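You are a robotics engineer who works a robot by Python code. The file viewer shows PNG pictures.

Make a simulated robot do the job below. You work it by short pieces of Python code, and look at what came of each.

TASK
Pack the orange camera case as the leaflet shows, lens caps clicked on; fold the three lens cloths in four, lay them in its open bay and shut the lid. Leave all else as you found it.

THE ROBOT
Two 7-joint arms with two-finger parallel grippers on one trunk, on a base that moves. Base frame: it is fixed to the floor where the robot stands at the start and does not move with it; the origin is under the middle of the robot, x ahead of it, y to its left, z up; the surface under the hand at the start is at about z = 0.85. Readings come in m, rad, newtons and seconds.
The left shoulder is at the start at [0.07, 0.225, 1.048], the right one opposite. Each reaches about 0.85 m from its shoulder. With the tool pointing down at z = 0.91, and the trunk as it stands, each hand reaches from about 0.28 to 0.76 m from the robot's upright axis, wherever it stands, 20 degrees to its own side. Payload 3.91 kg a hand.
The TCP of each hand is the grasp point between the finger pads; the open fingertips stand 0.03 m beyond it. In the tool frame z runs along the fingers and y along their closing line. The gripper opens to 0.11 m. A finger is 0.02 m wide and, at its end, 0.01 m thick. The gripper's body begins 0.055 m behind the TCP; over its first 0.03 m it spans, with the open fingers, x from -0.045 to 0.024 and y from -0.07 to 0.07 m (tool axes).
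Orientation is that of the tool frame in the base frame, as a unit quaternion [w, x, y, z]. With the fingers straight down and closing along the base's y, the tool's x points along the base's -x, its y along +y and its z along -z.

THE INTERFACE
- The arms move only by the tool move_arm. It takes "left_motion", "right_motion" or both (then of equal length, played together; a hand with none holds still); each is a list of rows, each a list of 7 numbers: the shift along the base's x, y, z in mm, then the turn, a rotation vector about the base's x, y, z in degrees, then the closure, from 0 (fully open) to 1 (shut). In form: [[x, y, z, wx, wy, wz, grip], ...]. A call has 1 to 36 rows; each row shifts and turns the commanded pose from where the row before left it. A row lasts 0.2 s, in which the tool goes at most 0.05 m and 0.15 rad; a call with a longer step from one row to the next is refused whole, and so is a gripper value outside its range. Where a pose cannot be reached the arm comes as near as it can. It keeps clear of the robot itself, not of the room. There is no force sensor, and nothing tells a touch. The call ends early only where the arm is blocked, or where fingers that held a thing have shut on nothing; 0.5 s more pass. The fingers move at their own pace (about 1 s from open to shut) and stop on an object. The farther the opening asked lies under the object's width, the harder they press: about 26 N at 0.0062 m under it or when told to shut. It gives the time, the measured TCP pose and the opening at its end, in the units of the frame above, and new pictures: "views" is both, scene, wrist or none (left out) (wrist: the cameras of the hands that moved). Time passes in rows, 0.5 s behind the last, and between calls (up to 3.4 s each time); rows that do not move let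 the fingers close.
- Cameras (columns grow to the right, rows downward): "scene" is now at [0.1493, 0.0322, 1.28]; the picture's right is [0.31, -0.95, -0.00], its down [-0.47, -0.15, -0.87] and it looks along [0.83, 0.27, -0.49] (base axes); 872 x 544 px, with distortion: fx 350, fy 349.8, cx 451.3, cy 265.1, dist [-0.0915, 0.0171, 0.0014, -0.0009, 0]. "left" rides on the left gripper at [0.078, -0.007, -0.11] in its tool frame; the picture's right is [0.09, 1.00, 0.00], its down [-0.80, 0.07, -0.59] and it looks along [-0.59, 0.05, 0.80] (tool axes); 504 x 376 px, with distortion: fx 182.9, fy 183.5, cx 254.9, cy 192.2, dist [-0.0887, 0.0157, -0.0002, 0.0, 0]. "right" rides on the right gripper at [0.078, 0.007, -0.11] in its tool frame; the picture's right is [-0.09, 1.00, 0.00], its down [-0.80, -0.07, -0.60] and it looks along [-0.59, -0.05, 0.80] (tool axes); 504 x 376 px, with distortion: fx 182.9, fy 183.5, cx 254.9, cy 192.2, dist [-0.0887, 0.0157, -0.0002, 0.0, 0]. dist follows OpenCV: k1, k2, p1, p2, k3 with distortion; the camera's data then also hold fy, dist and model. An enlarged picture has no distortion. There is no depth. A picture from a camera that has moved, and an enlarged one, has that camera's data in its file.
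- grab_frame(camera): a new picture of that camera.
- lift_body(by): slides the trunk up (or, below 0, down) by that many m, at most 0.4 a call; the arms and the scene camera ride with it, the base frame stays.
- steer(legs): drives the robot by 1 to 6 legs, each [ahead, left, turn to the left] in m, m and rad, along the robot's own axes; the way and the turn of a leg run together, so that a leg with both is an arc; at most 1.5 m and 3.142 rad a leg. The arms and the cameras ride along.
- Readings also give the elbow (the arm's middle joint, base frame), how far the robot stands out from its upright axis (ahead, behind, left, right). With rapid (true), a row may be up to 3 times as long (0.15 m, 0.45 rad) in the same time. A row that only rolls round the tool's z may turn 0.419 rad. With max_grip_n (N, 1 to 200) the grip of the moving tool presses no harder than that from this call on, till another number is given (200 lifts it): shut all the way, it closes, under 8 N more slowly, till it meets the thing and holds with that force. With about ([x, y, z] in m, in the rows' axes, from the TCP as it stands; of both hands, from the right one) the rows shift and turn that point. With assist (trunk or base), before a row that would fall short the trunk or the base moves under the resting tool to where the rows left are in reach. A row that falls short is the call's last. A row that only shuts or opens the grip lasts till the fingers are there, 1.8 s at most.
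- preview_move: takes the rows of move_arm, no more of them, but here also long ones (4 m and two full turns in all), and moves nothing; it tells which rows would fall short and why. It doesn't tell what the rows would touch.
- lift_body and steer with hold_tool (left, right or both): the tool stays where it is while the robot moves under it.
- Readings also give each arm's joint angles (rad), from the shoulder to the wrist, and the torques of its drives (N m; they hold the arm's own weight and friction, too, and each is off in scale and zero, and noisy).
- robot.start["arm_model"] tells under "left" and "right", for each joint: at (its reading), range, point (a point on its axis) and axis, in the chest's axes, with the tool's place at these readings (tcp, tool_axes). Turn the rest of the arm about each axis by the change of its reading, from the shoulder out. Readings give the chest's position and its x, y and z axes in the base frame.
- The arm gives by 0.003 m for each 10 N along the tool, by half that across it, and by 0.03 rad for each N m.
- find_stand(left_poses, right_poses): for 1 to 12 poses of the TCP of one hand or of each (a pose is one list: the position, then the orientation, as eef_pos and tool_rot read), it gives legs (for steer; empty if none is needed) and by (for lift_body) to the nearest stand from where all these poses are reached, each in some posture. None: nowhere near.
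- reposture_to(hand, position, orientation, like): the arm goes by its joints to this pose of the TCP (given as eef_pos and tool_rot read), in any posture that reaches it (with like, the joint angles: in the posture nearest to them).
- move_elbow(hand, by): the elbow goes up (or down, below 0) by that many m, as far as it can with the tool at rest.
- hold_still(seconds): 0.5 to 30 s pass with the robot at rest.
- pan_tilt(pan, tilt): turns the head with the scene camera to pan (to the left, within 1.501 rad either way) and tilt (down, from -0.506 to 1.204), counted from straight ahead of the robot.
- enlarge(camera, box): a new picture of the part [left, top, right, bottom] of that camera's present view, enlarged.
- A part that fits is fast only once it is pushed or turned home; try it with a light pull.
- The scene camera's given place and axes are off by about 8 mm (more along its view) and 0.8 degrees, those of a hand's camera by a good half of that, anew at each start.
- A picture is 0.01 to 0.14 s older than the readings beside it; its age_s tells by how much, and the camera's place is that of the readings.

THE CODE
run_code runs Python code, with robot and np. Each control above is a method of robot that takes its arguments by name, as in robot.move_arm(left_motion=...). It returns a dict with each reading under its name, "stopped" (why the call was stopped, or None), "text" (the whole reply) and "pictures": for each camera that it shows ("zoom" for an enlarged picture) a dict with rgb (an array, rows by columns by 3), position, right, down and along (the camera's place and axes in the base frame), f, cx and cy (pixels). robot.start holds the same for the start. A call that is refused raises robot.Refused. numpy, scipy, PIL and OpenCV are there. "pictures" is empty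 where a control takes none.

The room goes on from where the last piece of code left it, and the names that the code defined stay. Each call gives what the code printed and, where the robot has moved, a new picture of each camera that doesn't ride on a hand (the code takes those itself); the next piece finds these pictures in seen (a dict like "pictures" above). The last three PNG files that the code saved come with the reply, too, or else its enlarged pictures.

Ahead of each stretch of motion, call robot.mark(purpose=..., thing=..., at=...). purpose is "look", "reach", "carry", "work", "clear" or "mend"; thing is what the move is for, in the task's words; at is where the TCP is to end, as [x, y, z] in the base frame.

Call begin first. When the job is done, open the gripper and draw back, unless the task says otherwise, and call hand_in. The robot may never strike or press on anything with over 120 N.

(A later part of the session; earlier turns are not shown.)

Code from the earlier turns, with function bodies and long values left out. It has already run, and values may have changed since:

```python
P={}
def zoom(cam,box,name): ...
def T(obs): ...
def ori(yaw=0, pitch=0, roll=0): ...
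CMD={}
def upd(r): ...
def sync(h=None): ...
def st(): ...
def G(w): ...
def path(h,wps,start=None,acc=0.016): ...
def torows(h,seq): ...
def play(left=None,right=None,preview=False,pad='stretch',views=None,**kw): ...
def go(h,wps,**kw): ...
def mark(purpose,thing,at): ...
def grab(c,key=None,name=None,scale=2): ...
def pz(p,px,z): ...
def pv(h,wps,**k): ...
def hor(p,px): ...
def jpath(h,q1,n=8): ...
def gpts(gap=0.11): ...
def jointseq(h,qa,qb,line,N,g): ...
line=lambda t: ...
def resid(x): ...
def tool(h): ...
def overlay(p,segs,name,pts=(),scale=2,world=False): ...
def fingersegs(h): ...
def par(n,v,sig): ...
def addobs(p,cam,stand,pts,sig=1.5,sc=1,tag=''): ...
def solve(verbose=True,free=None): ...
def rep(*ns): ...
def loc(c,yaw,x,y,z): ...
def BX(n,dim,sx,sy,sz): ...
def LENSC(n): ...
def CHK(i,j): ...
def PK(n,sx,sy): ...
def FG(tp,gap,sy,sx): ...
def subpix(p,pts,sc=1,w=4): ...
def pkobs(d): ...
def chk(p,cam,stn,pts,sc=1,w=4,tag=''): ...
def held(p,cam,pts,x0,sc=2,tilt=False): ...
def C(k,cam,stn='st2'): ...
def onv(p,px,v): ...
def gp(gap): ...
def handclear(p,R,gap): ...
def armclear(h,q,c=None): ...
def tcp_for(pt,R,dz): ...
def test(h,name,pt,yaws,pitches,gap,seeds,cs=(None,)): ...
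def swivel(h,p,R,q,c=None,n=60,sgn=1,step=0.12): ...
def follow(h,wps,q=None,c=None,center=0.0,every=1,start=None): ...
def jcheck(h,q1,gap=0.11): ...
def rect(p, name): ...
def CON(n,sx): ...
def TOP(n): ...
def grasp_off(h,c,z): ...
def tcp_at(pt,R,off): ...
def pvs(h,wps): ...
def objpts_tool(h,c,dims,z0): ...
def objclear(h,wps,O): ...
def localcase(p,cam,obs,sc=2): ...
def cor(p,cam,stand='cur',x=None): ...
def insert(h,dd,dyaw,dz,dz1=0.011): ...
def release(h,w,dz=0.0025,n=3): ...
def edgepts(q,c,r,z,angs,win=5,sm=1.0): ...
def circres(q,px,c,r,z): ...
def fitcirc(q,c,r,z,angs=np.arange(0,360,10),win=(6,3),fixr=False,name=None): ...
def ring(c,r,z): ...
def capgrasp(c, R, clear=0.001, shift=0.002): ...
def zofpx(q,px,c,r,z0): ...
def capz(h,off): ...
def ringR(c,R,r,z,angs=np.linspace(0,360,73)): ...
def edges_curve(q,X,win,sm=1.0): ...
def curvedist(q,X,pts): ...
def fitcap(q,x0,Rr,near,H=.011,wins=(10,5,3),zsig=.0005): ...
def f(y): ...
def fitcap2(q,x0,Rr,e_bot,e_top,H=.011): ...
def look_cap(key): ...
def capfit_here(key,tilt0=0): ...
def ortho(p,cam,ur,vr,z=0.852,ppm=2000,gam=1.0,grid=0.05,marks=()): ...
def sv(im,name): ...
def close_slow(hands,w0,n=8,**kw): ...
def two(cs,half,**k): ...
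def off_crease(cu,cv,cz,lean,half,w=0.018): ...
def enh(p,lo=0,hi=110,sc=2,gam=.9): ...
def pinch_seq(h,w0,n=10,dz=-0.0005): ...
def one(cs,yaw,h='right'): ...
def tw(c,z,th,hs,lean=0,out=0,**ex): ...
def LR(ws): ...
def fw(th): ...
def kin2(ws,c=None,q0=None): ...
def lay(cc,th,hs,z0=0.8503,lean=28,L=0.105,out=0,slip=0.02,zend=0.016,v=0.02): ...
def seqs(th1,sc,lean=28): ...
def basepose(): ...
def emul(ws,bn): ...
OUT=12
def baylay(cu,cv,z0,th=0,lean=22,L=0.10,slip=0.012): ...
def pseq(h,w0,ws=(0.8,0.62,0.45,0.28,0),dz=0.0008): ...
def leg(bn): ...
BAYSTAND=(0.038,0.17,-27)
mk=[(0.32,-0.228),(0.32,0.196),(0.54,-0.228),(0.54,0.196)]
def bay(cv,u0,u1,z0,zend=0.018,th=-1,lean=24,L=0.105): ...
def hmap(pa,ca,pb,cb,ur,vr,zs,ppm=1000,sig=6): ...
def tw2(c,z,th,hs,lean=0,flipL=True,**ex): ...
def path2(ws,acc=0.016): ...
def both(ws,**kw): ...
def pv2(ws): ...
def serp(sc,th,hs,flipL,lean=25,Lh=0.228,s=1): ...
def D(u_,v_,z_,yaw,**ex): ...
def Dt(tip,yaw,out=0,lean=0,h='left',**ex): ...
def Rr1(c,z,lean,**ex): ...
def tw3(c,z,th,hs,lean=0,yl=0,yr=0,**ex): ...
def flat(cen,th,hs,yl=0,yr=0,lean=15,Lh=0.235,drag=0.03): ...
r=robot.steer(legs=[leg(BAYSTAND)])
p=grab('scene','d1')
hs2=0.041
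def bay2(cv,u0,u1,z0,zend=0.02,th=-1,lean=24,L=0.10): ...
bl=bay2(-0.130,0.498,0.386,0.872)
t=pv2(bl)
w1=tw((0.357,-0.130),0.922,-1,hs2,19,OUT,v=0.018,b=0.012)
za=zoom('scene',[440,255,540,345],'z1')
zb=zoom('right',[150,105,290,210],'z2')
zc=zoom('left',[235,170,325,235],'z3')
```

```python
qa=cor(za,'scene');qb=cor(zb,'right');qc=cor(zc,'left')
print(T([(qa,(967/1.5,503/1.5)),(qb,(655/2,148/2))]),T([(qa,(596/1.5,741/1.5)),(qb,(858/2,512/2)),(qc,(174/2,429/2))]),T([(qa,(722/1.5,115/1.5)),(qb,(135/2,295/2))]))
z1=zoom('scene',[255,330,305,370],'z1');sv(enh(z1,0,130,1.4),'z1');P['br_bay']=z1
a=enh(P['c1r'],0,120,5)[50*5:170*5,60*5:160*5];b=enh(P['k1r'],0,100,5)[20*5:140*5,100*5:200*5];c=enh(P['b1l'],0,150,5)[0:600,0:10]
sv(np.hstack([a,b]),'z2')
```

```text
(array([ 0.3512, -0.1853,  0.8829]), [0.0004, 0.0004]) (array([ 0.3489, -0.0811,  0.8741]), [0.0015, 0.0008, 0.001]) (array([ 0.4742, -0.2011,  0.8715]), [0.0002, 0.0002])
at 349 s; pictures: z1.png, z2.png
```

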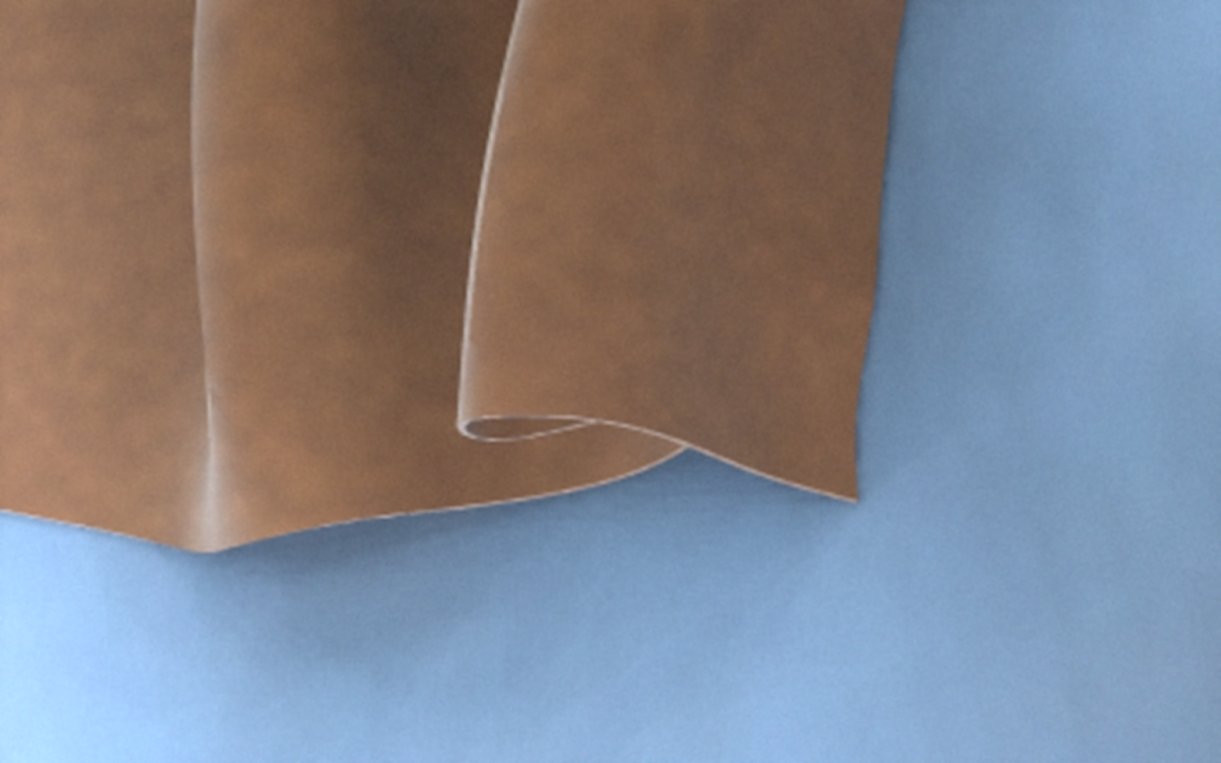

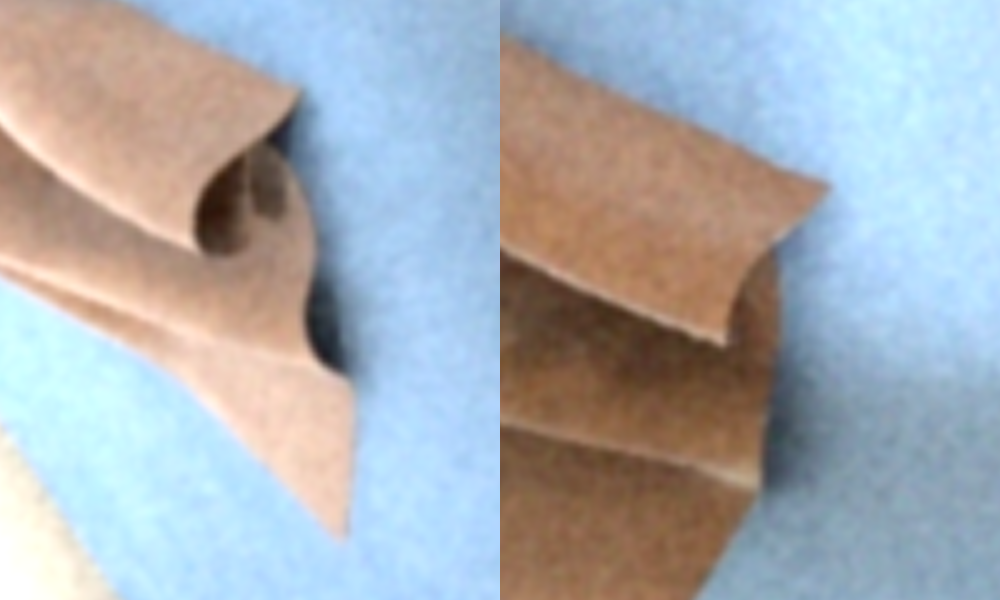

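```python
q=cor(P['c1r'],'right');qk=cor(P['k1r'],'right');qs=cor(P['br_bay'],'scene')
f5=lambda x,y,ox,oy:(ox+(x+.5)/5-.5,oy+(y+.5)/5-.5)
print('corner',T([(q,f5(301,90,60,50)),(qk,f5(831-500,187,100,20)),(qs,(858/1.4,501/1.4))]))
print('fold2',T([(q,f5(200,250,60,50)),(qk,f5(724-500,345,100,20)),(qs,(461/1.4,428/1.4))]))
print('low loop',pz(q,f5(262,145,60,50),0.856),pz(q,f5(262,145,60,50),0.862))
mark('reach','brown lens cloth',(0.39,0.495,1.03))
FOLD2=(0.03,0.41,0)
r=robot.steer(legs=[leg(FOLD2)]);upd(r);sync();print(r['stopped'],basepose());st()
z1=zoom('scene',[435,210,530,305],'z1');sv(enh(z1,0,140,1.4),'z1');P['br_f']=z1
sv(ortho(z1,'scene',(0.49,0.77),(0.22,0.44),z=0.853,ppm=3200,gam=.7,grid=0.02),'z2')
```

```text
corner (array([0.517 , 0.2842, 0.852 ]), [0.0031, 0.0012, 0.0021])
fold2 (array([0.5332, 0.3119, 0.8803]), [0.0042, 0.0014, 0.0028])
low loop [0.5334 0.2901 0.856 ] [0.5212 0.2903 0.862 ]
None [0.0294 0.4113 0.2357]
left [0.3959 0.4845 1.0309] ypr [-82.6   0.1   0.1] gap 0.0407 err mm [0. 0. 0.] q [1.642, 0.463, -1.932, 2.028, -1.246, -0.089, 1.663] elbow [0.38 0.75 1.39]
right [0.4534 0.2221 1.0311] ypr [97.5  4.  -0.1] gap 0.0407 err mm [0. 0. 0.] q [1.621, 0.873, -1.913, 1.953, -1.216, -0.042, 0.932] elbow [ 0.31 -0.03  1.38]
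t 350.8 stopped None chest [0.0358 0.4108 1.3767]
at 351 s; pictures: scene, z1.png, z2.png
```

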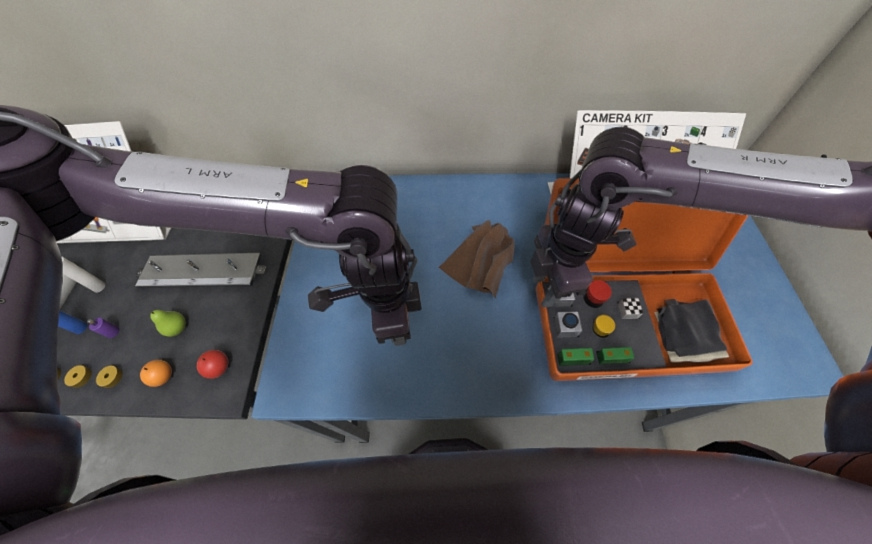

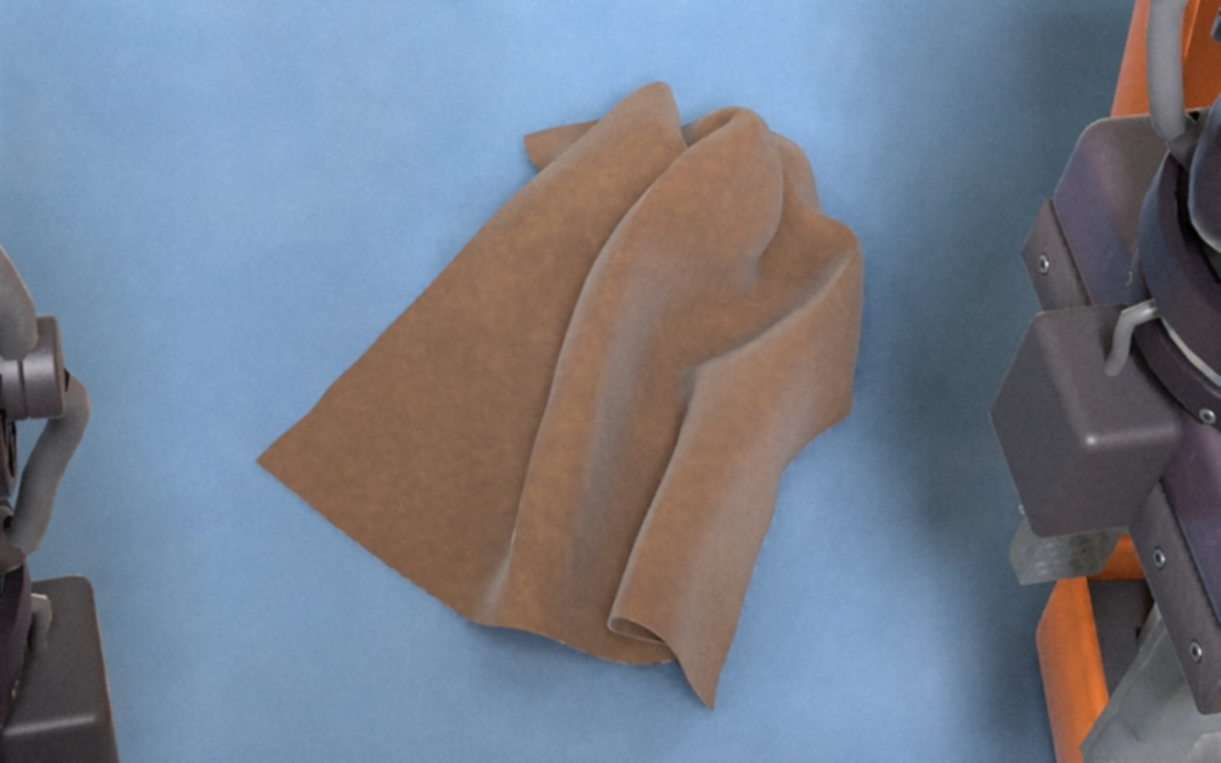

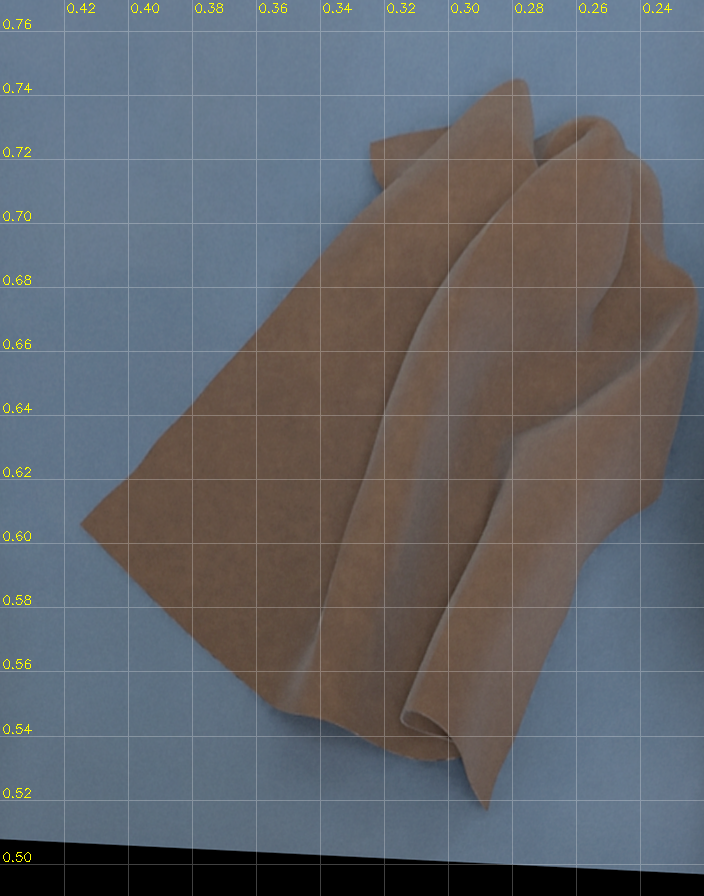

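```python
w0=0.032
A=[[D(0.60,0.41,0.955,-130,g=G(w0),b=0.04),D(0.45,0.215,1.03,85,g=G(w0))],[D(0.6128,0.3915,0.903,-134,g=G(w0)),D(0.45,0.215,1.03,80,g=G(w0))]]
t=pv2(A+[[D(0.6128,0.3915,0.878,-134),None]]);print(t)
if 'every' in t:
    mark('reach','brown lens cloth',(0.6128,0.3915,0.879));go('left',[a[0] for a in A]);st()
    z1=zoom('left',[190,100,330,210],'z1')
    sv(ortho(z1,'left',(0.57,0.67),(0.34,0.44),z=0.852,ppm=7000,gam=.6,grid=0.01),'z2')
```

```text
left hand would fall short: row 10, 11 (row 10: the arm would meet the robot's body @[0.61 0.39 0.89]
at 351 s; pictures: scene
```

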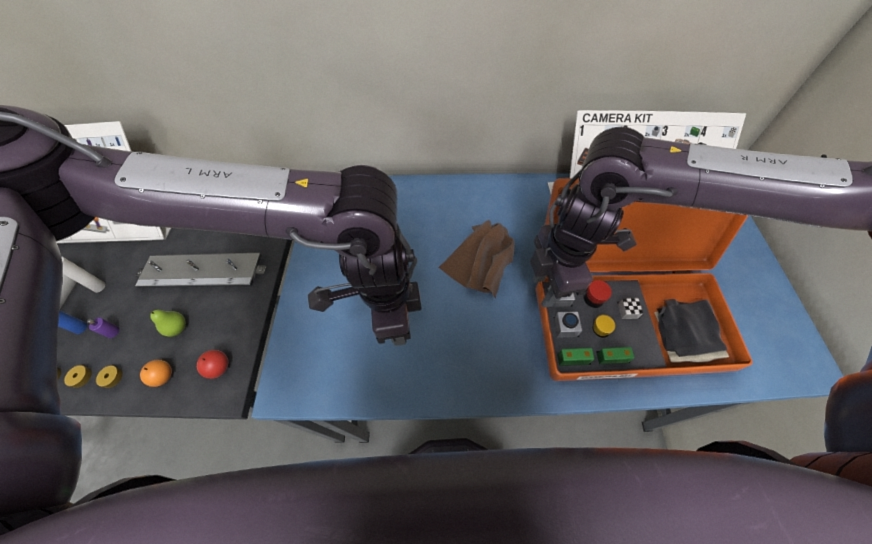

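```python
def sh(ws,d): return [[(dict(x,p=np.array(x['p'])+d) if x and 'p' in x else x) for x in w] for w in ws]
base=[[D(0.60,0.41,0.955,-130,g=G(w0),b=0.04),None],[D(0.6128,0.3915,0.878,-134),None]]
print(robot.preview_move(left_motion=torows('left',path('left',[b[0] for b in base])))['text'])
for dz in(0.02,0.04,0.06): print(dz,pv2(sh(base,[0,0,dz])))
for o in(-8,8): print(o,pv2([base[0],[Dt((0.6128,0.3915,0.848),-134,o),None]]))
rest=flat((0.44,0.50),5,0.11,0,0,12)
for dz in(0.0,0.03,0.05): print(dz,pv2(sh([[D(0.55,0.5,0.95,-110),D(0.5,0.3,0.95,70)]]+rest,[0,0,dz])))
```

```text
every row is in reach
0.02 left hand would fall short: row 10, 11 (row 10: the arm would meet the robot's body @[0.61 0.39 0.91]
0.04 every row is in reach
0.06 every row is in reach
-8 left hand would fall short: row 10, 11 (row 10: the arm would meet the robot's body @[0.61 0.39 0.89]
8 every row is in reach
0.0 every row is in reach
0.03 every row is in reach
0.05 every row is in reach
at 351 s; pictures: scene
```

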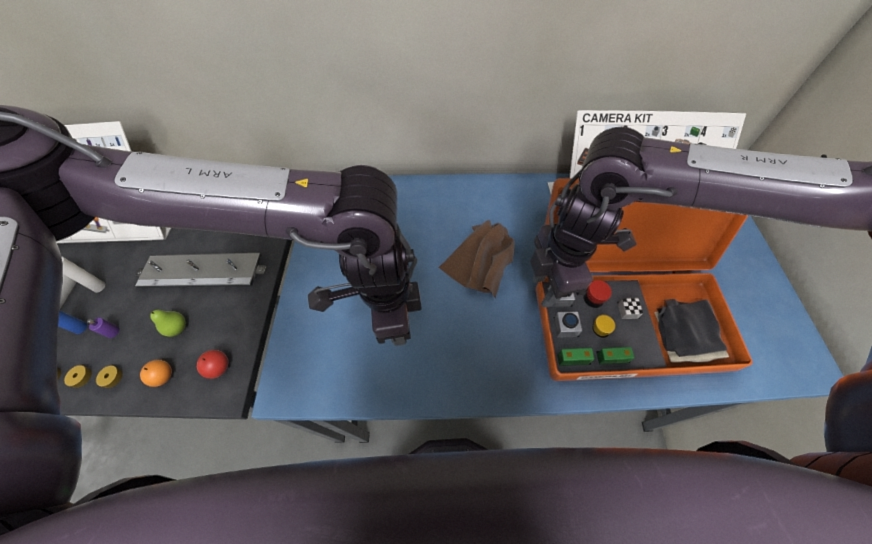

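```python
wp=[Dt((0.60,0.41,0.925),-130,4,g=G(w0),b=0.04),Dt((0.6128,0.3915,0.873),-134,4,g=G(w0))]
t=pvs('left',wp+[Dt((0.6128,0.3915,0.848),-134,4)]);print(t)
if 'every' in t:
    mark('reach','brown lens cloth',(0.6128,0.3915,0.879));go('left',wp);st()
    z1=zoom('left',[190,100,330,210],'z1')
    sv(ortho(z1,'left',(0.57,0.67),(0.34,0.44),z=0.852,ppm=7000,gam=.6,grid=0.01),'z2')
```

```text
every row is in reach
left [0.6164 0.3887 0.9011] ypr [-133.9    3.9   -0.2] gap 0.0315 err mm [ 2.1 -4.3 -1.8] q [1.1, -0.293, -0.555, 0.047, -0.848, -0.977, -1.08] elbow [0.36 0.54 1.26]
right [0.4538 0.219  1.0306] ypr [97.4  4.2 -0.1] gap 0.0407 err mm [ 0.4 -3.1 -0.5] q [1.623, 0.873, -1.911, 1.955, -1.218, -0.042, 0.935] elbow [ 0.31 -0.03  1.38]
t 355.2 stopped None chest [0.037  0.4067 1.3763]
at 355 s; pictures: scene, z1.png, z2.png
```

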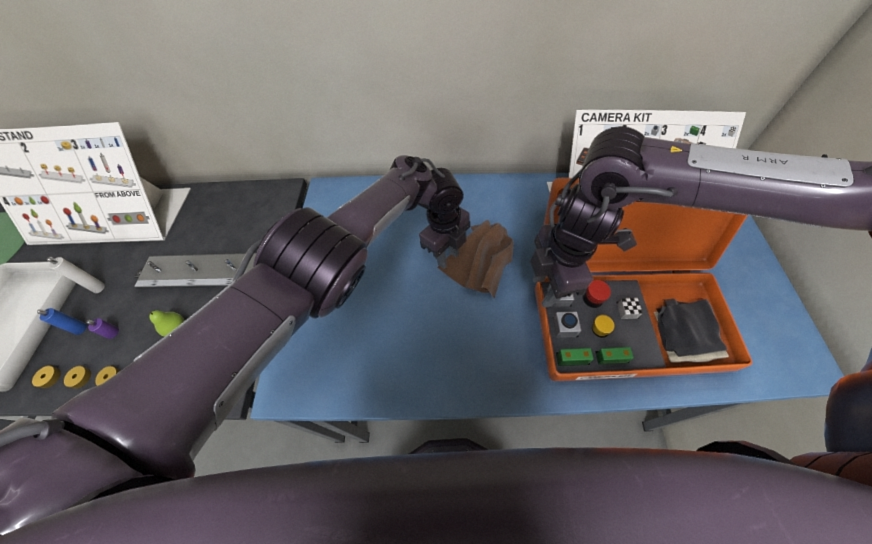

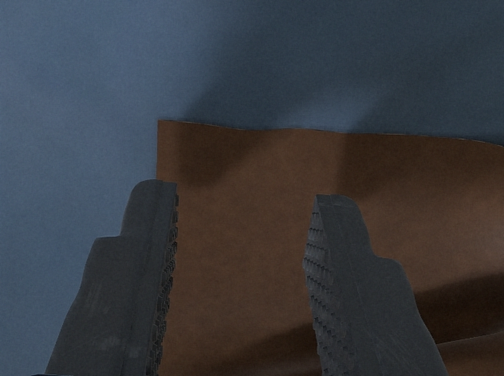

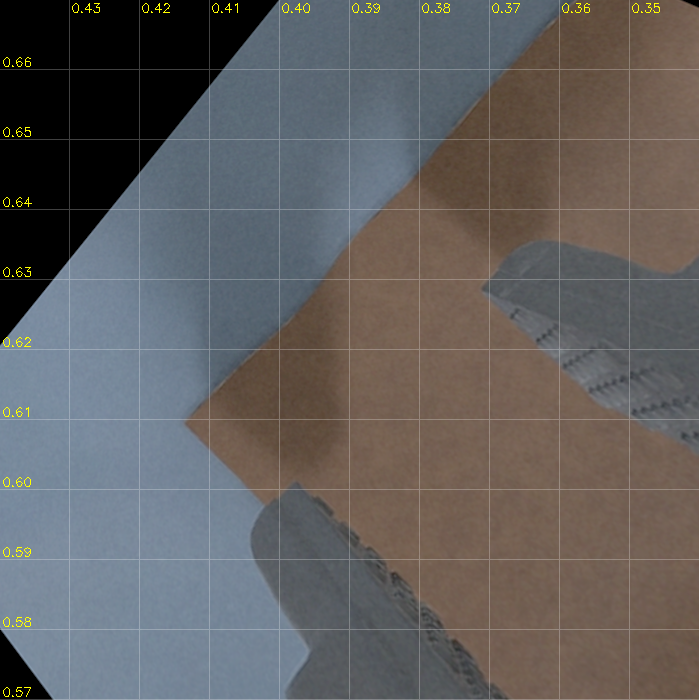

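```python
wp=[Dt((0.6145,0.394,0.8497),-134,4,g=G(w0),v=0.012)]
t=pvs('left',wp);print(t)
if 'every' in t:
    go('left',wp);st()
    z1=zoom('left',[200,110,320,200],'z1');sv(enh(z1,0,110,2),'z1')
```

```text
every row is in reach
left [0.6195 0.3919 0.8805] ypr [-133.9    3.9    0.1] gap 0.0315 err mm [ 3.5 -3.6  0.9] q [1.005, -0.283, -0.41, 0.122, -0.597, -1.084, -1.349] elbow [0.35 0.54 1.24]
right [0.4533 0.2194 1.0309] ypr [97.4  4.2 -0.1] gap 0.0407 err mm [-0.1 -2.7 -0.2] q [1.62, 0.871, -1.913, 1.951, -1.215, -0.044, 0.934] elbow [ 0.31 -0.03  1.38]
t 356.3 stopped None chest [0.0358 0.4071 1.3775]
at 356 s; pictures: scene, z1.png
```

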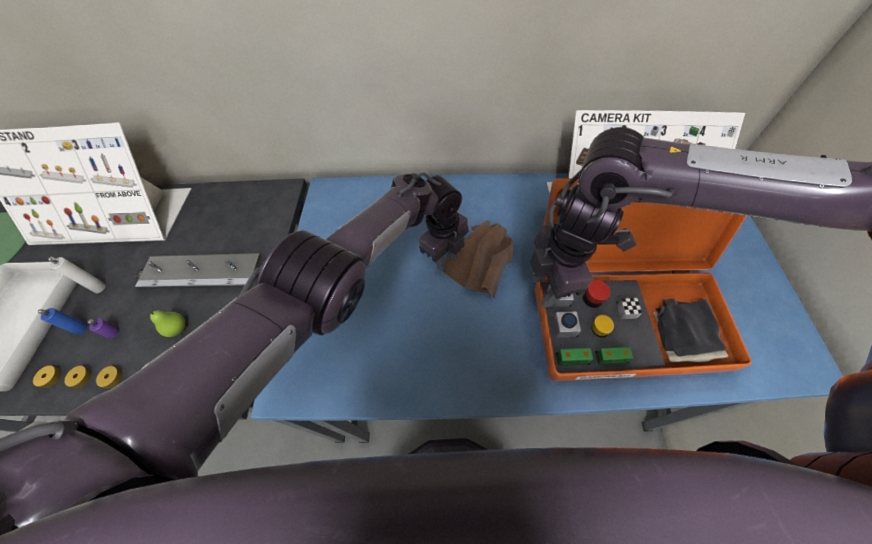

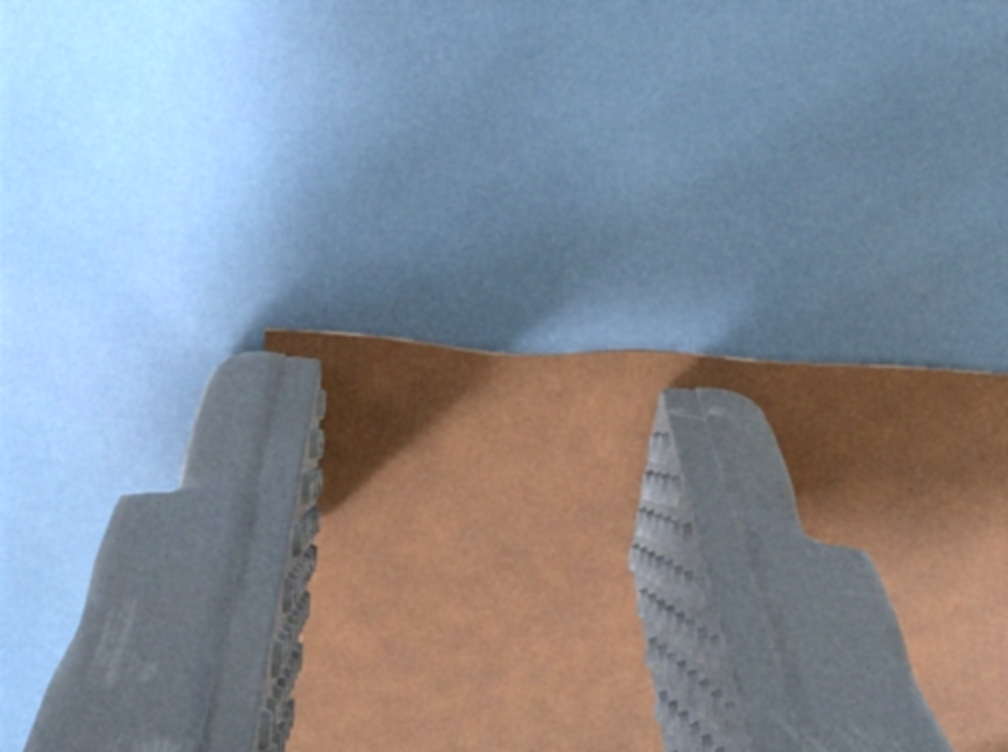

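```python
mark('work','brown lens cloth',(0.575,0.49,0.895))
play(left=pseq('left',w0,ws=(0.75,0.5,0),dz=0.0),max_grip_n=20);st()
z1=zoom('left',[200,110,320,200],'z1');sv(enh(z1,0,110,2),'z1')
wp=[Dt((0.612,0.402,0.862),-132,4,v=0.015,b=0.01),Dt((0.575,0.50,0.865),-108,0,v=0.02)]
print(pvs('left',wp));follow('left',wp,every=3,center=0.3)
```

```text
left [0.6206 0.3908 0.8805] ypr [-134.1    3.8   -0.1] gap 0.0019 err mm [ 4.6 -4.7  0.9] q [1.009, -0.29, -0.391, 0.113, -0.557, -1.094, -1.395] elbow [0.35 0.54 1.24]
right [0.4535 0.2193 1.0308] ypr [97.4  4.2 -0.1] gap 0.0407 err mm [ 0.1 -2.8 -0.3] q [1.62, 0.871, -1.913, 1.951, -1.216, -0.044, 0.934] elbow [ 0.31 -0.03  1.38]
t 358.5 stopped None chest [0.0359 0.4069 1.3774]
every row is in reach
    [0.614 0.403 0.89 ] [ 0.84 -0.21 -0.34  0.44 -0.65 -1.26 -1.31] e0.000 m0.19 [0.33 0.56 1.2 ]
    [0.599 0.44  0.893] [ 0.71 -0.11 -0.33  0.7  -0.88 -1.34 -0.96] e0.000 m0.29 [0.31 0.59 1.17]
    [0.583 0.479 0.894] [ 0.58 -0.05 -0.25  0.92 -0.94 -1.44 -0.8 ] e0.000 m0.35 [0.28 0.61 1.14]
at 359 s; pictures: scene, z1.png
```

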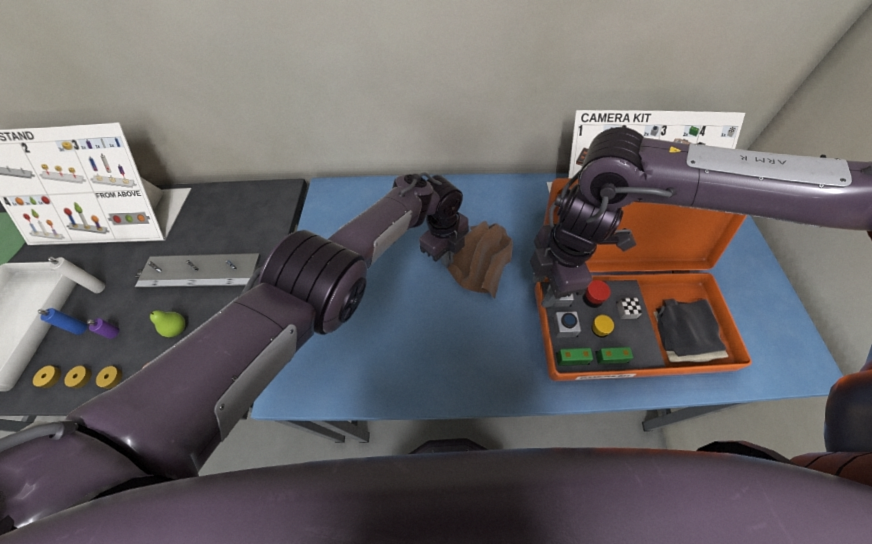

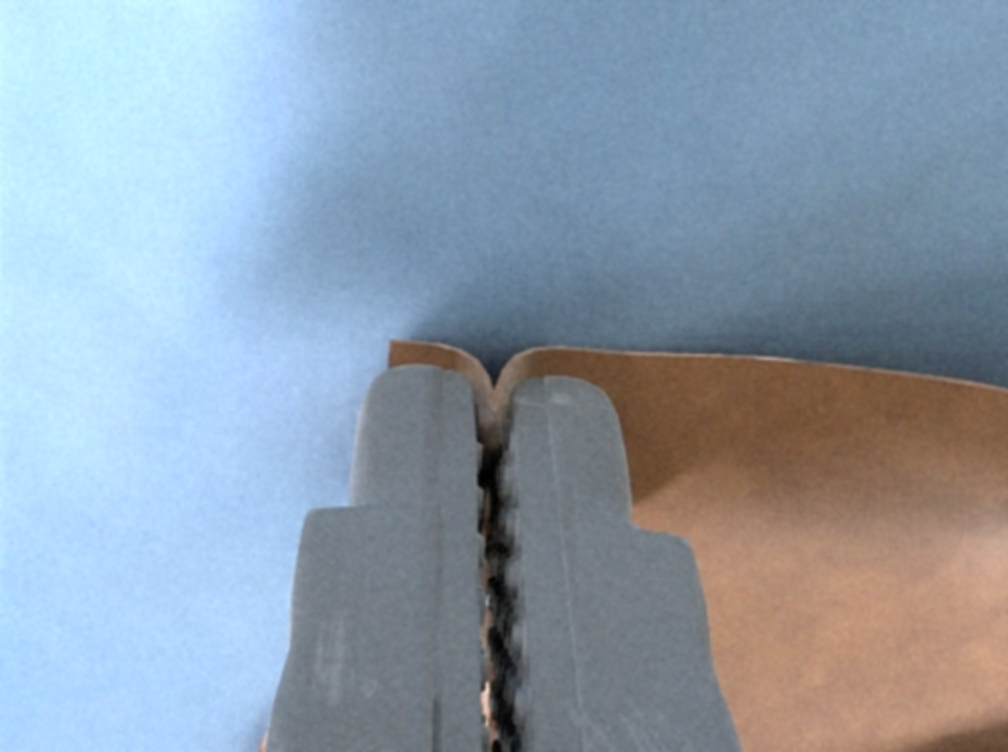

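```python
wp=[Dt((0.612,0.403,0.863),-132,4,v=0.015,b=0.01),Dt((0.585,0.50,0.865),-108,0,v=0.02)]
go('left',wp);st()
z1=zoom('scene',[390,200,530,320],'z1');sv(enh(z1,0,140,1.4),'z1')
sv(ortho(z1,'scene',(0.49,0.77),(0.22,0.54),z=0.853,ppm=3000,gam=.7,grid=0.02),'z2')
```

```text
left [0.5856 0.4987 0.8949] ypr [-108.1   -0.2   -0.1] gap 0.0019 err mm [ 0.6 -1.3 -0.1] q [0.614, 0.002, -0.295, 0.901, -1.119, -1.388, -0.538] elbow [0.29 0.63 1.14]
right [0.4539 0.2196 1.0307] ypr [97.4  4.2  0. ] gap 0.0407 err mm [ 0.5 -2.5 -0.4] q [1.621, 0.873, -1.913, 1.953, -1.216, -0.042, 0.932] elbow [ 0.31 -0.03  1.38]
t 360.7 stopped None chest [0.0366 0.408  1.3766]
at 361 s; pictures: scene, z1.png, z2.png
```

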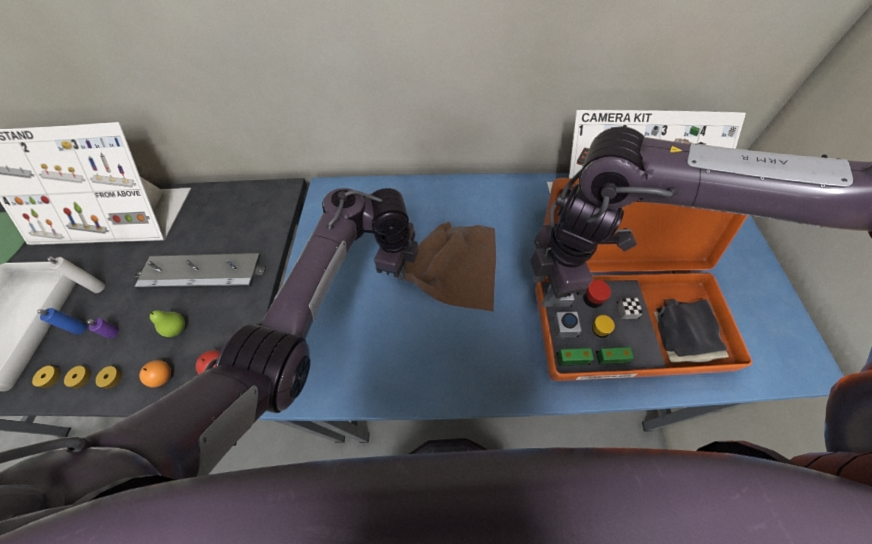

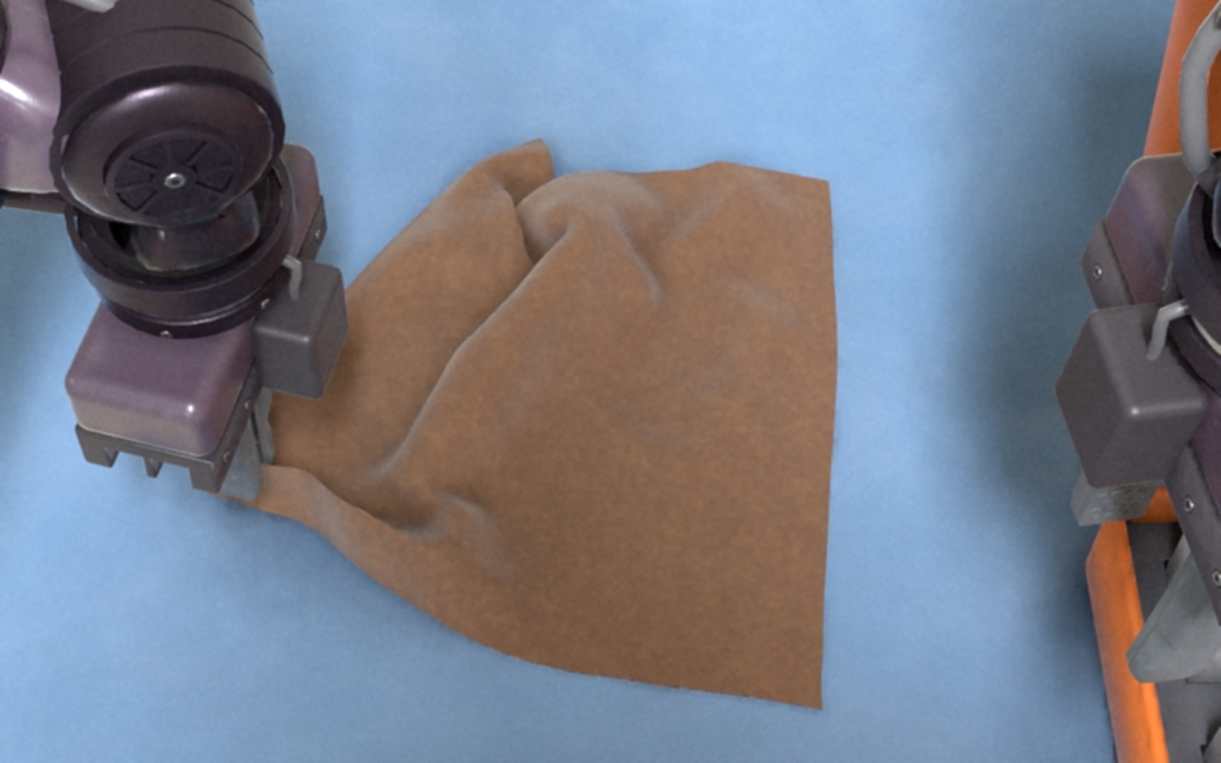

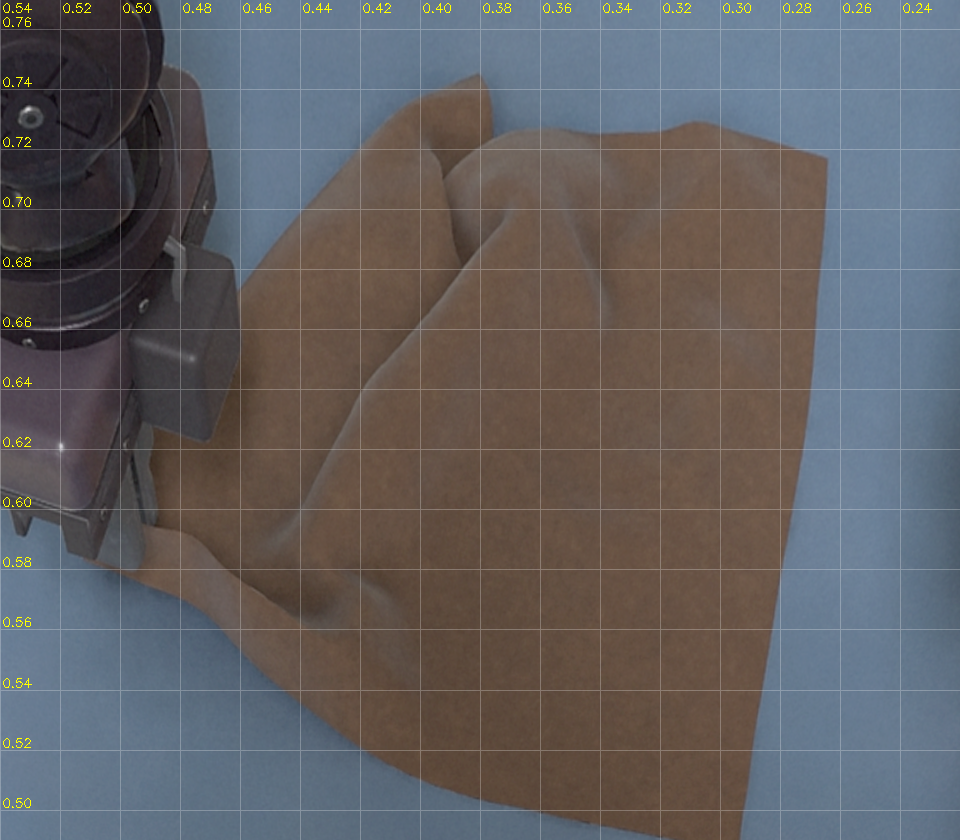

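```python
BR=pz(cor(z1,'scene'),(822/1.4,709/1.4),0.852);print(BR)
f=fw(-8);e=np.array([-f[1],f[0]]);cR=BR[:2]+e*0.013+f*0.022+[0.001,0.001]
wp=[D(cR[0]-0.008,cR[1]-0.012,0.965,84,g=G(w0),b=0.04),D(cR[0],cR[1],0.903,82,g=G(w0))]
t=pvs('right',wp+[D(cR[0],cR[1],0.878,82)]);print(t,[handclear(w['p'],w['R'],0.03).round(3) for w in wp])
if 'every' in t:
    mark('reach','brown lens cloth',(cR[0],cR[1],0.879));go('right',wp);st()
    z1=zoom('right',[180,100,320,210],'z1')
    sv(ortho(z1,'right',(0.46,0.56),(0.26,0.36),z=0.852,ppm=7000,gam=.6,grid=0.01),'z2');print(cR)
```

```text
[0.485  0.2934 0.852 ]
every row is in reach [array([0.062, 0.247, 0.091, 0.69 ]), array([0.051, 0.226, 0.094, 0.702])]
left [0.5855 0.4985 0.8945] ypr [-108.2   -0.2   -0.1] gap 0.0019 err mm [ 0.5 -1.5 -0.5] q [0.613, 0.002, -0.295, 0.901, -1.117, -1.388, -0.538] elbow [0.29 0.63 1.14]
right [0.5099 0.3028 0.9026] ypr [82.2 -0.1  0.1] gap 0.0338 err mm [ 0.3 -1.4 -0.4] q [1.349, 0.394, -1.958, 1.395, -1.072, -0.126, 1.152] elbow [0.38 0.09 1.31]
t 362.7 stopped None chest [0.0371 0.4088 1.3767]
[0.5096 0.3042]
at 363 s; pictures: scene, z1.png, z2.png
```

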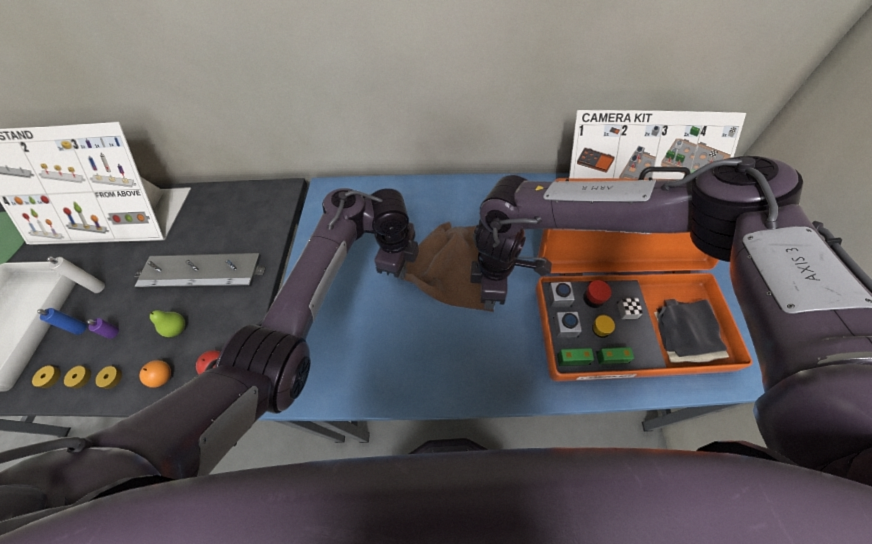

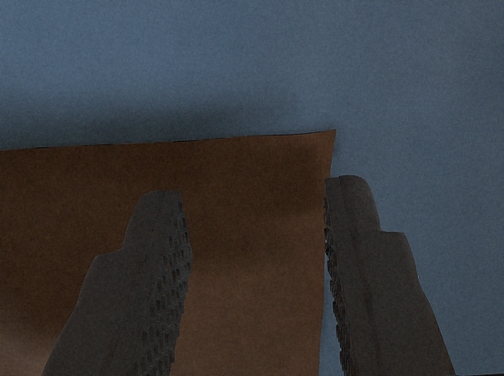

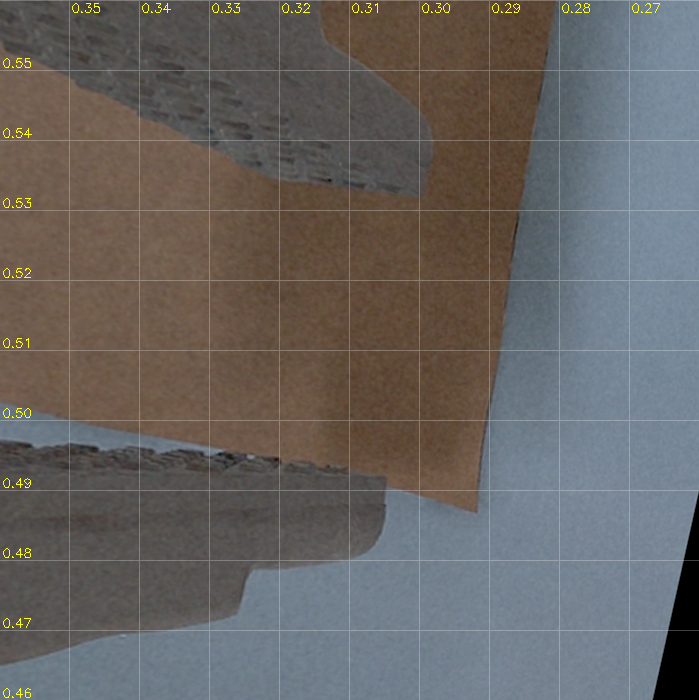

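```python
go('right',[D(0.513,0.3032,0.8783,82,v=0.012)]);st()
mark('work','brown lens cloth',(0.513,0.303,0.879))
play(right=pseq('right',w0,ws=(0.75,0.5,0),dz=0.0),max_grip_n=20);st()
z1=zoom('right',[190,110,310,200],'z1');sv(enh(z1,0,80,2),'z1')
hsB=0.1105
up=[tw((0.535,0.41),0.93,-16,0.107,0,0,v=0.025,b=0.05),tw((0.47,0.46),1.10,10,hsB,0,0,v=0.035)]
print(pv2(up));print(pv2(up+serp((0.45,0.50),40,hsB,False)));print(pv2(up+flat((0.44,0.50),5,hsB,0,0,12)))
```

```text
left [0.5853 0.4985 0.8945] ypr [-108.1   -0.2    0. ] gap 0.0019 err mm [ 0.3 -1.5 -0.5] q [0.616, 0.002, -0.298, 0.897, -1.114, -1.384, -0.539] elbow [0.29 0.63 1.14]
right [0.5133 0.3021 0.8806] ypr [82.1 -0.1  0.1] gap 0.0308 err mm [ 0.3 -1.1  2.3] q [1.306, 0.361, -1.97, 1.312, -1.033, -0.122, 1.11] elbow [0.38 0.1  1.29]
t 364.2 stopped None chest [0.0359 0.4087 1.3767]
left [0.5856 0.4986 0.8945] ypr [-108.2   -0.2   -0.1] gap 0.0019 err mm [ 0.6 -1.4 -0.5] q [0.616, 0.002, -0.298, 0.897, -1.114, -1.384, -0.539] elbow [0.29 0.63 1.14]
right [0.5136 0.3021 0.8806] ypr [82.2  0.2 -0.1] gap 0.0019 err mm [ 0.6 -1.1  2.3] q [1.306, 0.37, -1.969, 1.321, -1.026, -0.126, 1.108] elbow [0.38 0.09 1.29]
t 366.2 stopped None chest [0.0364 0.409  1.3767]
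every row is in reach
every row is in reach
every row is in reach
at 366 s; pictures: scene, z1.png
```

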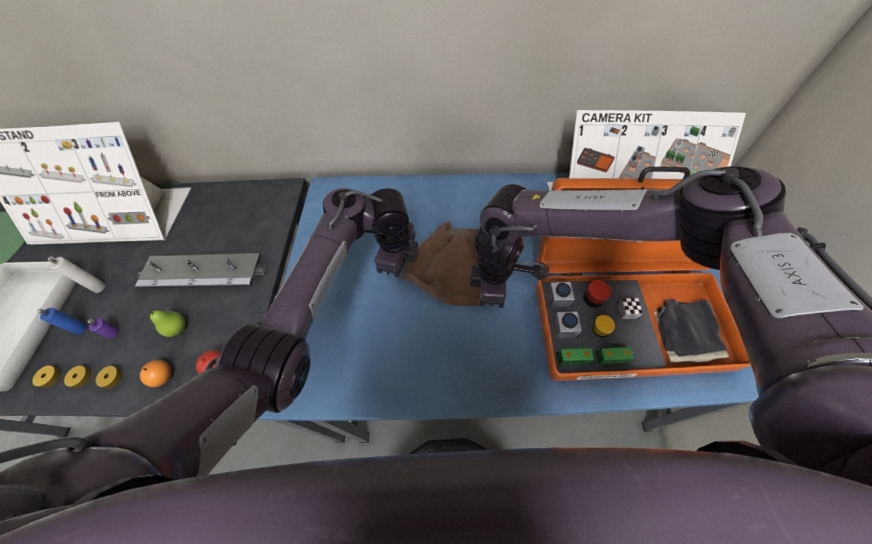

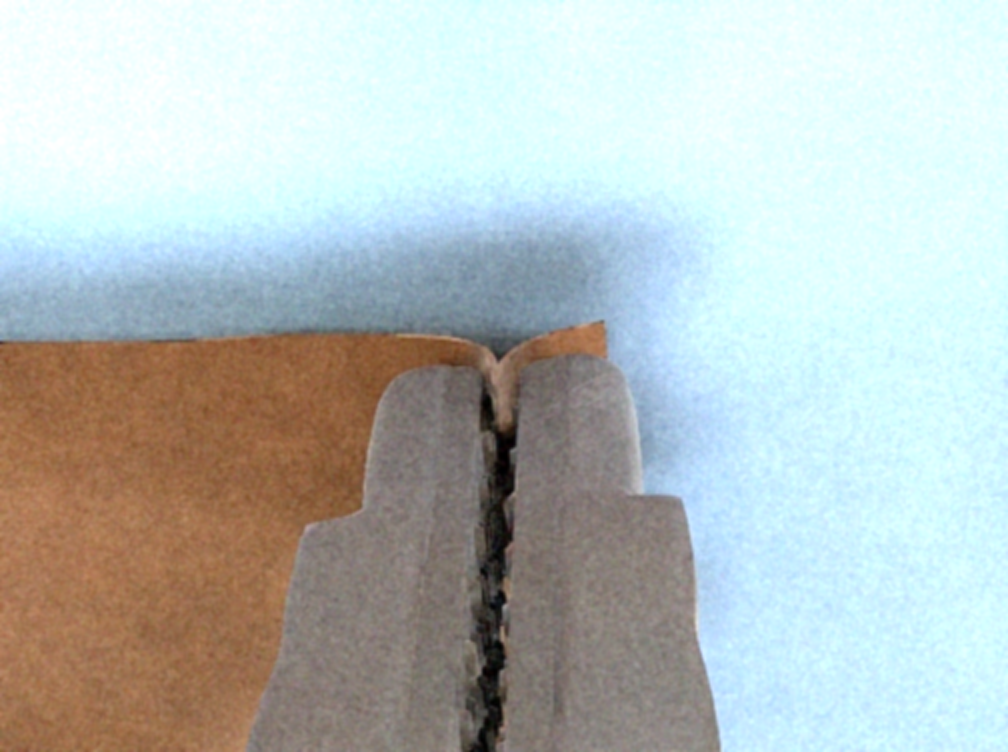

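```python
hsB=0.1095;sc=np.array([0.445,0.49]);th1=40;f1=fw(th1);b=sc-f1*0.06
up=[tw((0.535,0.41),0.93,-16,0.107,0,0,v=0.025,b=0.05),tw((0.48,0.45),1.04,8,hsB,0,0,v=0.033,b=0.05),tw(b-f1*0.012,1.092,th1,hsB,0,0,v=0.033)]
def serp2(b,th,hs,lean=18,Lh=0.21):
    f=fw(th);z=0.8503
    return [tw(b+f*0.0,z+Lh+0.004,th,hs,0,0,v=0.02,b=0.008),tw(b+f*0.035,z+Lh-0.022,th,hs,0,0,v=0.022),tw(b+f*0.135,z+Lh-0.125,th,hs,0,0,v=0.022,b=0.015),tw(b+f*0.09,z+0.068,th,hs,lean*0.5,0,v=0.018),tw(b+f*0.05,z+0.032,th,hs,lean,0,v=0.018),tw(b+f*0.036,z+0.011,th,hs,lean,0,v=0.015)]
rest=[tw(sc,0.945,26,0.11,3),tw(sc,0.925,-12,0.072,0,7),tw(sc,0.885,-50,0.04,0,OUT),tw(sc,0.85,-50,0.04,0,OUT),tw(sc,0.975,-46,0.04,0,OUT),tw((0.425,0.435),1.065,5,0.04,0,OUT)]
t=pv2(up+serp2(b,th1,hsB));print(t);print(pv2(up+serp2(b,th1,hsB)+rest))
kin2([w for w in up+serp2(b,th1,hsB)+rest][::2])
```

```text
every row is in reach
every row is in reach
l [0.564 0.513 0.96 ] [ 0.35 -0.14 -0.09  1.38 -0.51 -1.77 -1.22] e0.000 m0.24 el [0.22 0.59 1.11] wr [0.56 0.51 1.15]
l [0.319 0.528 1.122] [-0.09  0.15 -0.5   2.51  0.12 -2.01 -0.45] e0.129 m0.00 el [0.09 0.67 1.08] wr [0.32 0.53 1.32]
l [0.355 0.558 1.068] [-0.17  0.18 -0.37  2.37  0.19 -2.01 -0.64] e0.052 m0.00 el [0.07 0.68 1.08] wr [0.36 0.56 1.26]
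l [0.394 0.59  0.948] [-0.26  0.3  -0.39  2.09  0.27 -1.68 -0.68] e0.000 m0.33 el [0.05 0.72 1.09] wr [0.37 0.57 1.14]
l [0.349 0.552 0.89 ] [-0.08  0.63 -0.95  2.02  0.38 -1.5  -0.21] e0.000 m0.49 el [0.09 0.8  1.12] wr [0.3  0.51 1.07]
l [0.461 0.564 0.955] [-0.03 -0.08 -0.11  1.84  0.16 -1.83 -1.82] e0.000 m0.18 el [0.11 0.61 1.08] wr [0.47 0.59 1.14]
l [0.48  0.52  0.879] [ 0.11 -0.19 -0.    1.44 -0.3  -1.72 -2.11] e0.000 m0.22 el [0.15 0.58 1.09] wr [0.51 0.55 1.07]
l [0.421 0.481 1.094] [ 0.05 -0.05 -0.4   2.16  0.29 -2.01 -1.32] e0.052 m0.00 el [0.14 0.61 1.08] wr [0.42 0.52 1.28]
r [0.506 0.307 0.96 ] [ 1.51  0.41 -2.    1.53 -1.12 -0.04  1.41] e0.000 m0.35 el [0.39 0.08 1.35] wr [0.51 0.31 1.15]
r [0.46  0.36  1.122] [ 2.05  0.31 -2.09  1.88 -1.09  0.32  0.84] e0.000 m0.37 el [0.37 0.11 1.5 ] wr [0.46 0.36 1.31]
r [0.496 0.39  1.068] [ 1.86  0.18 -2.08  1.63 -1.1   0.26  0.74] e0.000 m0.37 el [0.39 0.15 1.45] wr [0.5  0.39 1.26]
r [0.535 0.422 0.948] [ 1.38  0.17 -1.87  1.3  -1.06 -0.16  0.43] e0.000 m0.41 el [0.4  0.15 1.31] wr [0.51 0.4  1.14]
r [0.49  0.385 0.89 ] [ 1.02  0.47 -1.64  1.54 -0.86 -0.55  0.14] e0.000 m0.60 el [0.34 0.07 1.23] wr [0.44 0.35 1.07]
r [0.429 0.416 0.955] [ 1.39  0.29 -1.9   1.68 -1.09 -0.21  1.57] e0.000 m0.38 el [0.39 0.12 1.32] wr [0.42 0.39 1.14]
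r [0.41  0.46  0.879] [ 0.92  0.23 -1.61  1.5  -1.07 -0.71  1.93] e0.000 m0.40 el [0.34 0.14 1.2 ] wr [0.38 0.43 1.07]
r [0.429 0.389 1.094] [ 1.82  0.47 -1.93  1.98 -1.05  0.14  1.43] e0.000 m0.42 el [0.37 0.07 1.44] wr [0.43 0.35 1.28]
at 366 s; pictures: scene
```

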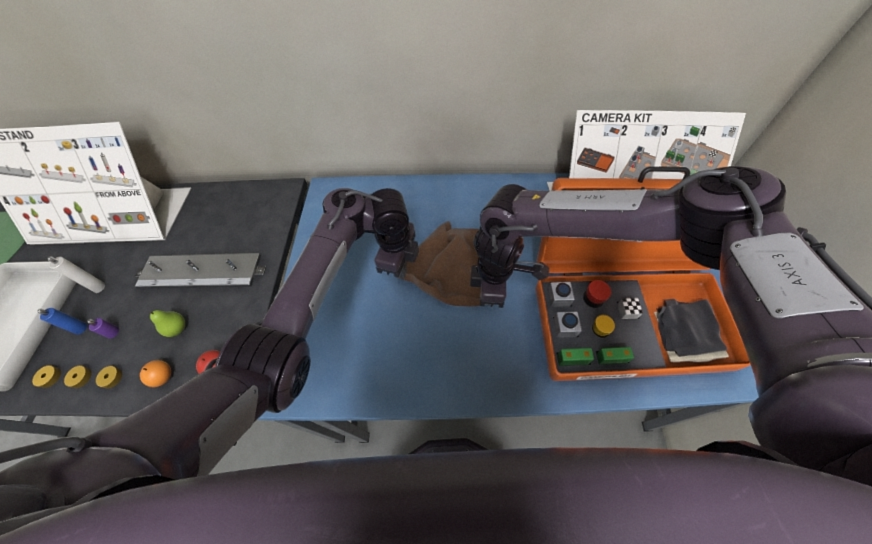

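```python
mark('work','brown lens cloth',up[-1][0]['p'])
r=robot.move_elbow(hand='left',by=0.17);upd(r);print(r['stopped'],r['text'][:200]);st()
t=pv2(up+serp2(b,th1,hsB));print(t)
```

```text
None time: 369.1
left_eef_pos: [0.397, 0.6581, 0.8946]
left_tool_rot: [-0.001, 0.705, 0.709, 0.001]
left_finger_gap: 0.0019
left_joint angles: [1.396, 0.115, -2.145, 0.96, -0.976, 0.171, 0.628]
left_joint 
left [0.5853 0.4981 0.8946] ypr [-108.2   -0.2    0. ] gap 0.0019 err mm [ 0.3 -1.9 -0.4] q [1.396, 0.115, -2.145, 0.96, -0.976, 0.171, 0.628] elbow [0.39 0.65 1.32]
right [0.5136 0.3021 0.8806] ypr [82.2  0.2 -0.1] gap 0.0019 err mm [ 0.6 -1.1  2.3] q [1.304, 0.37, -1.97, 1.321, -1.025, -0.127, 1.108] elbow [0.38 0.09 1.3 ]
t 369.1 stopped None chest [0.0367 0.409  1.3774]
every row is in reach
at 369 s; pictures: scene
```

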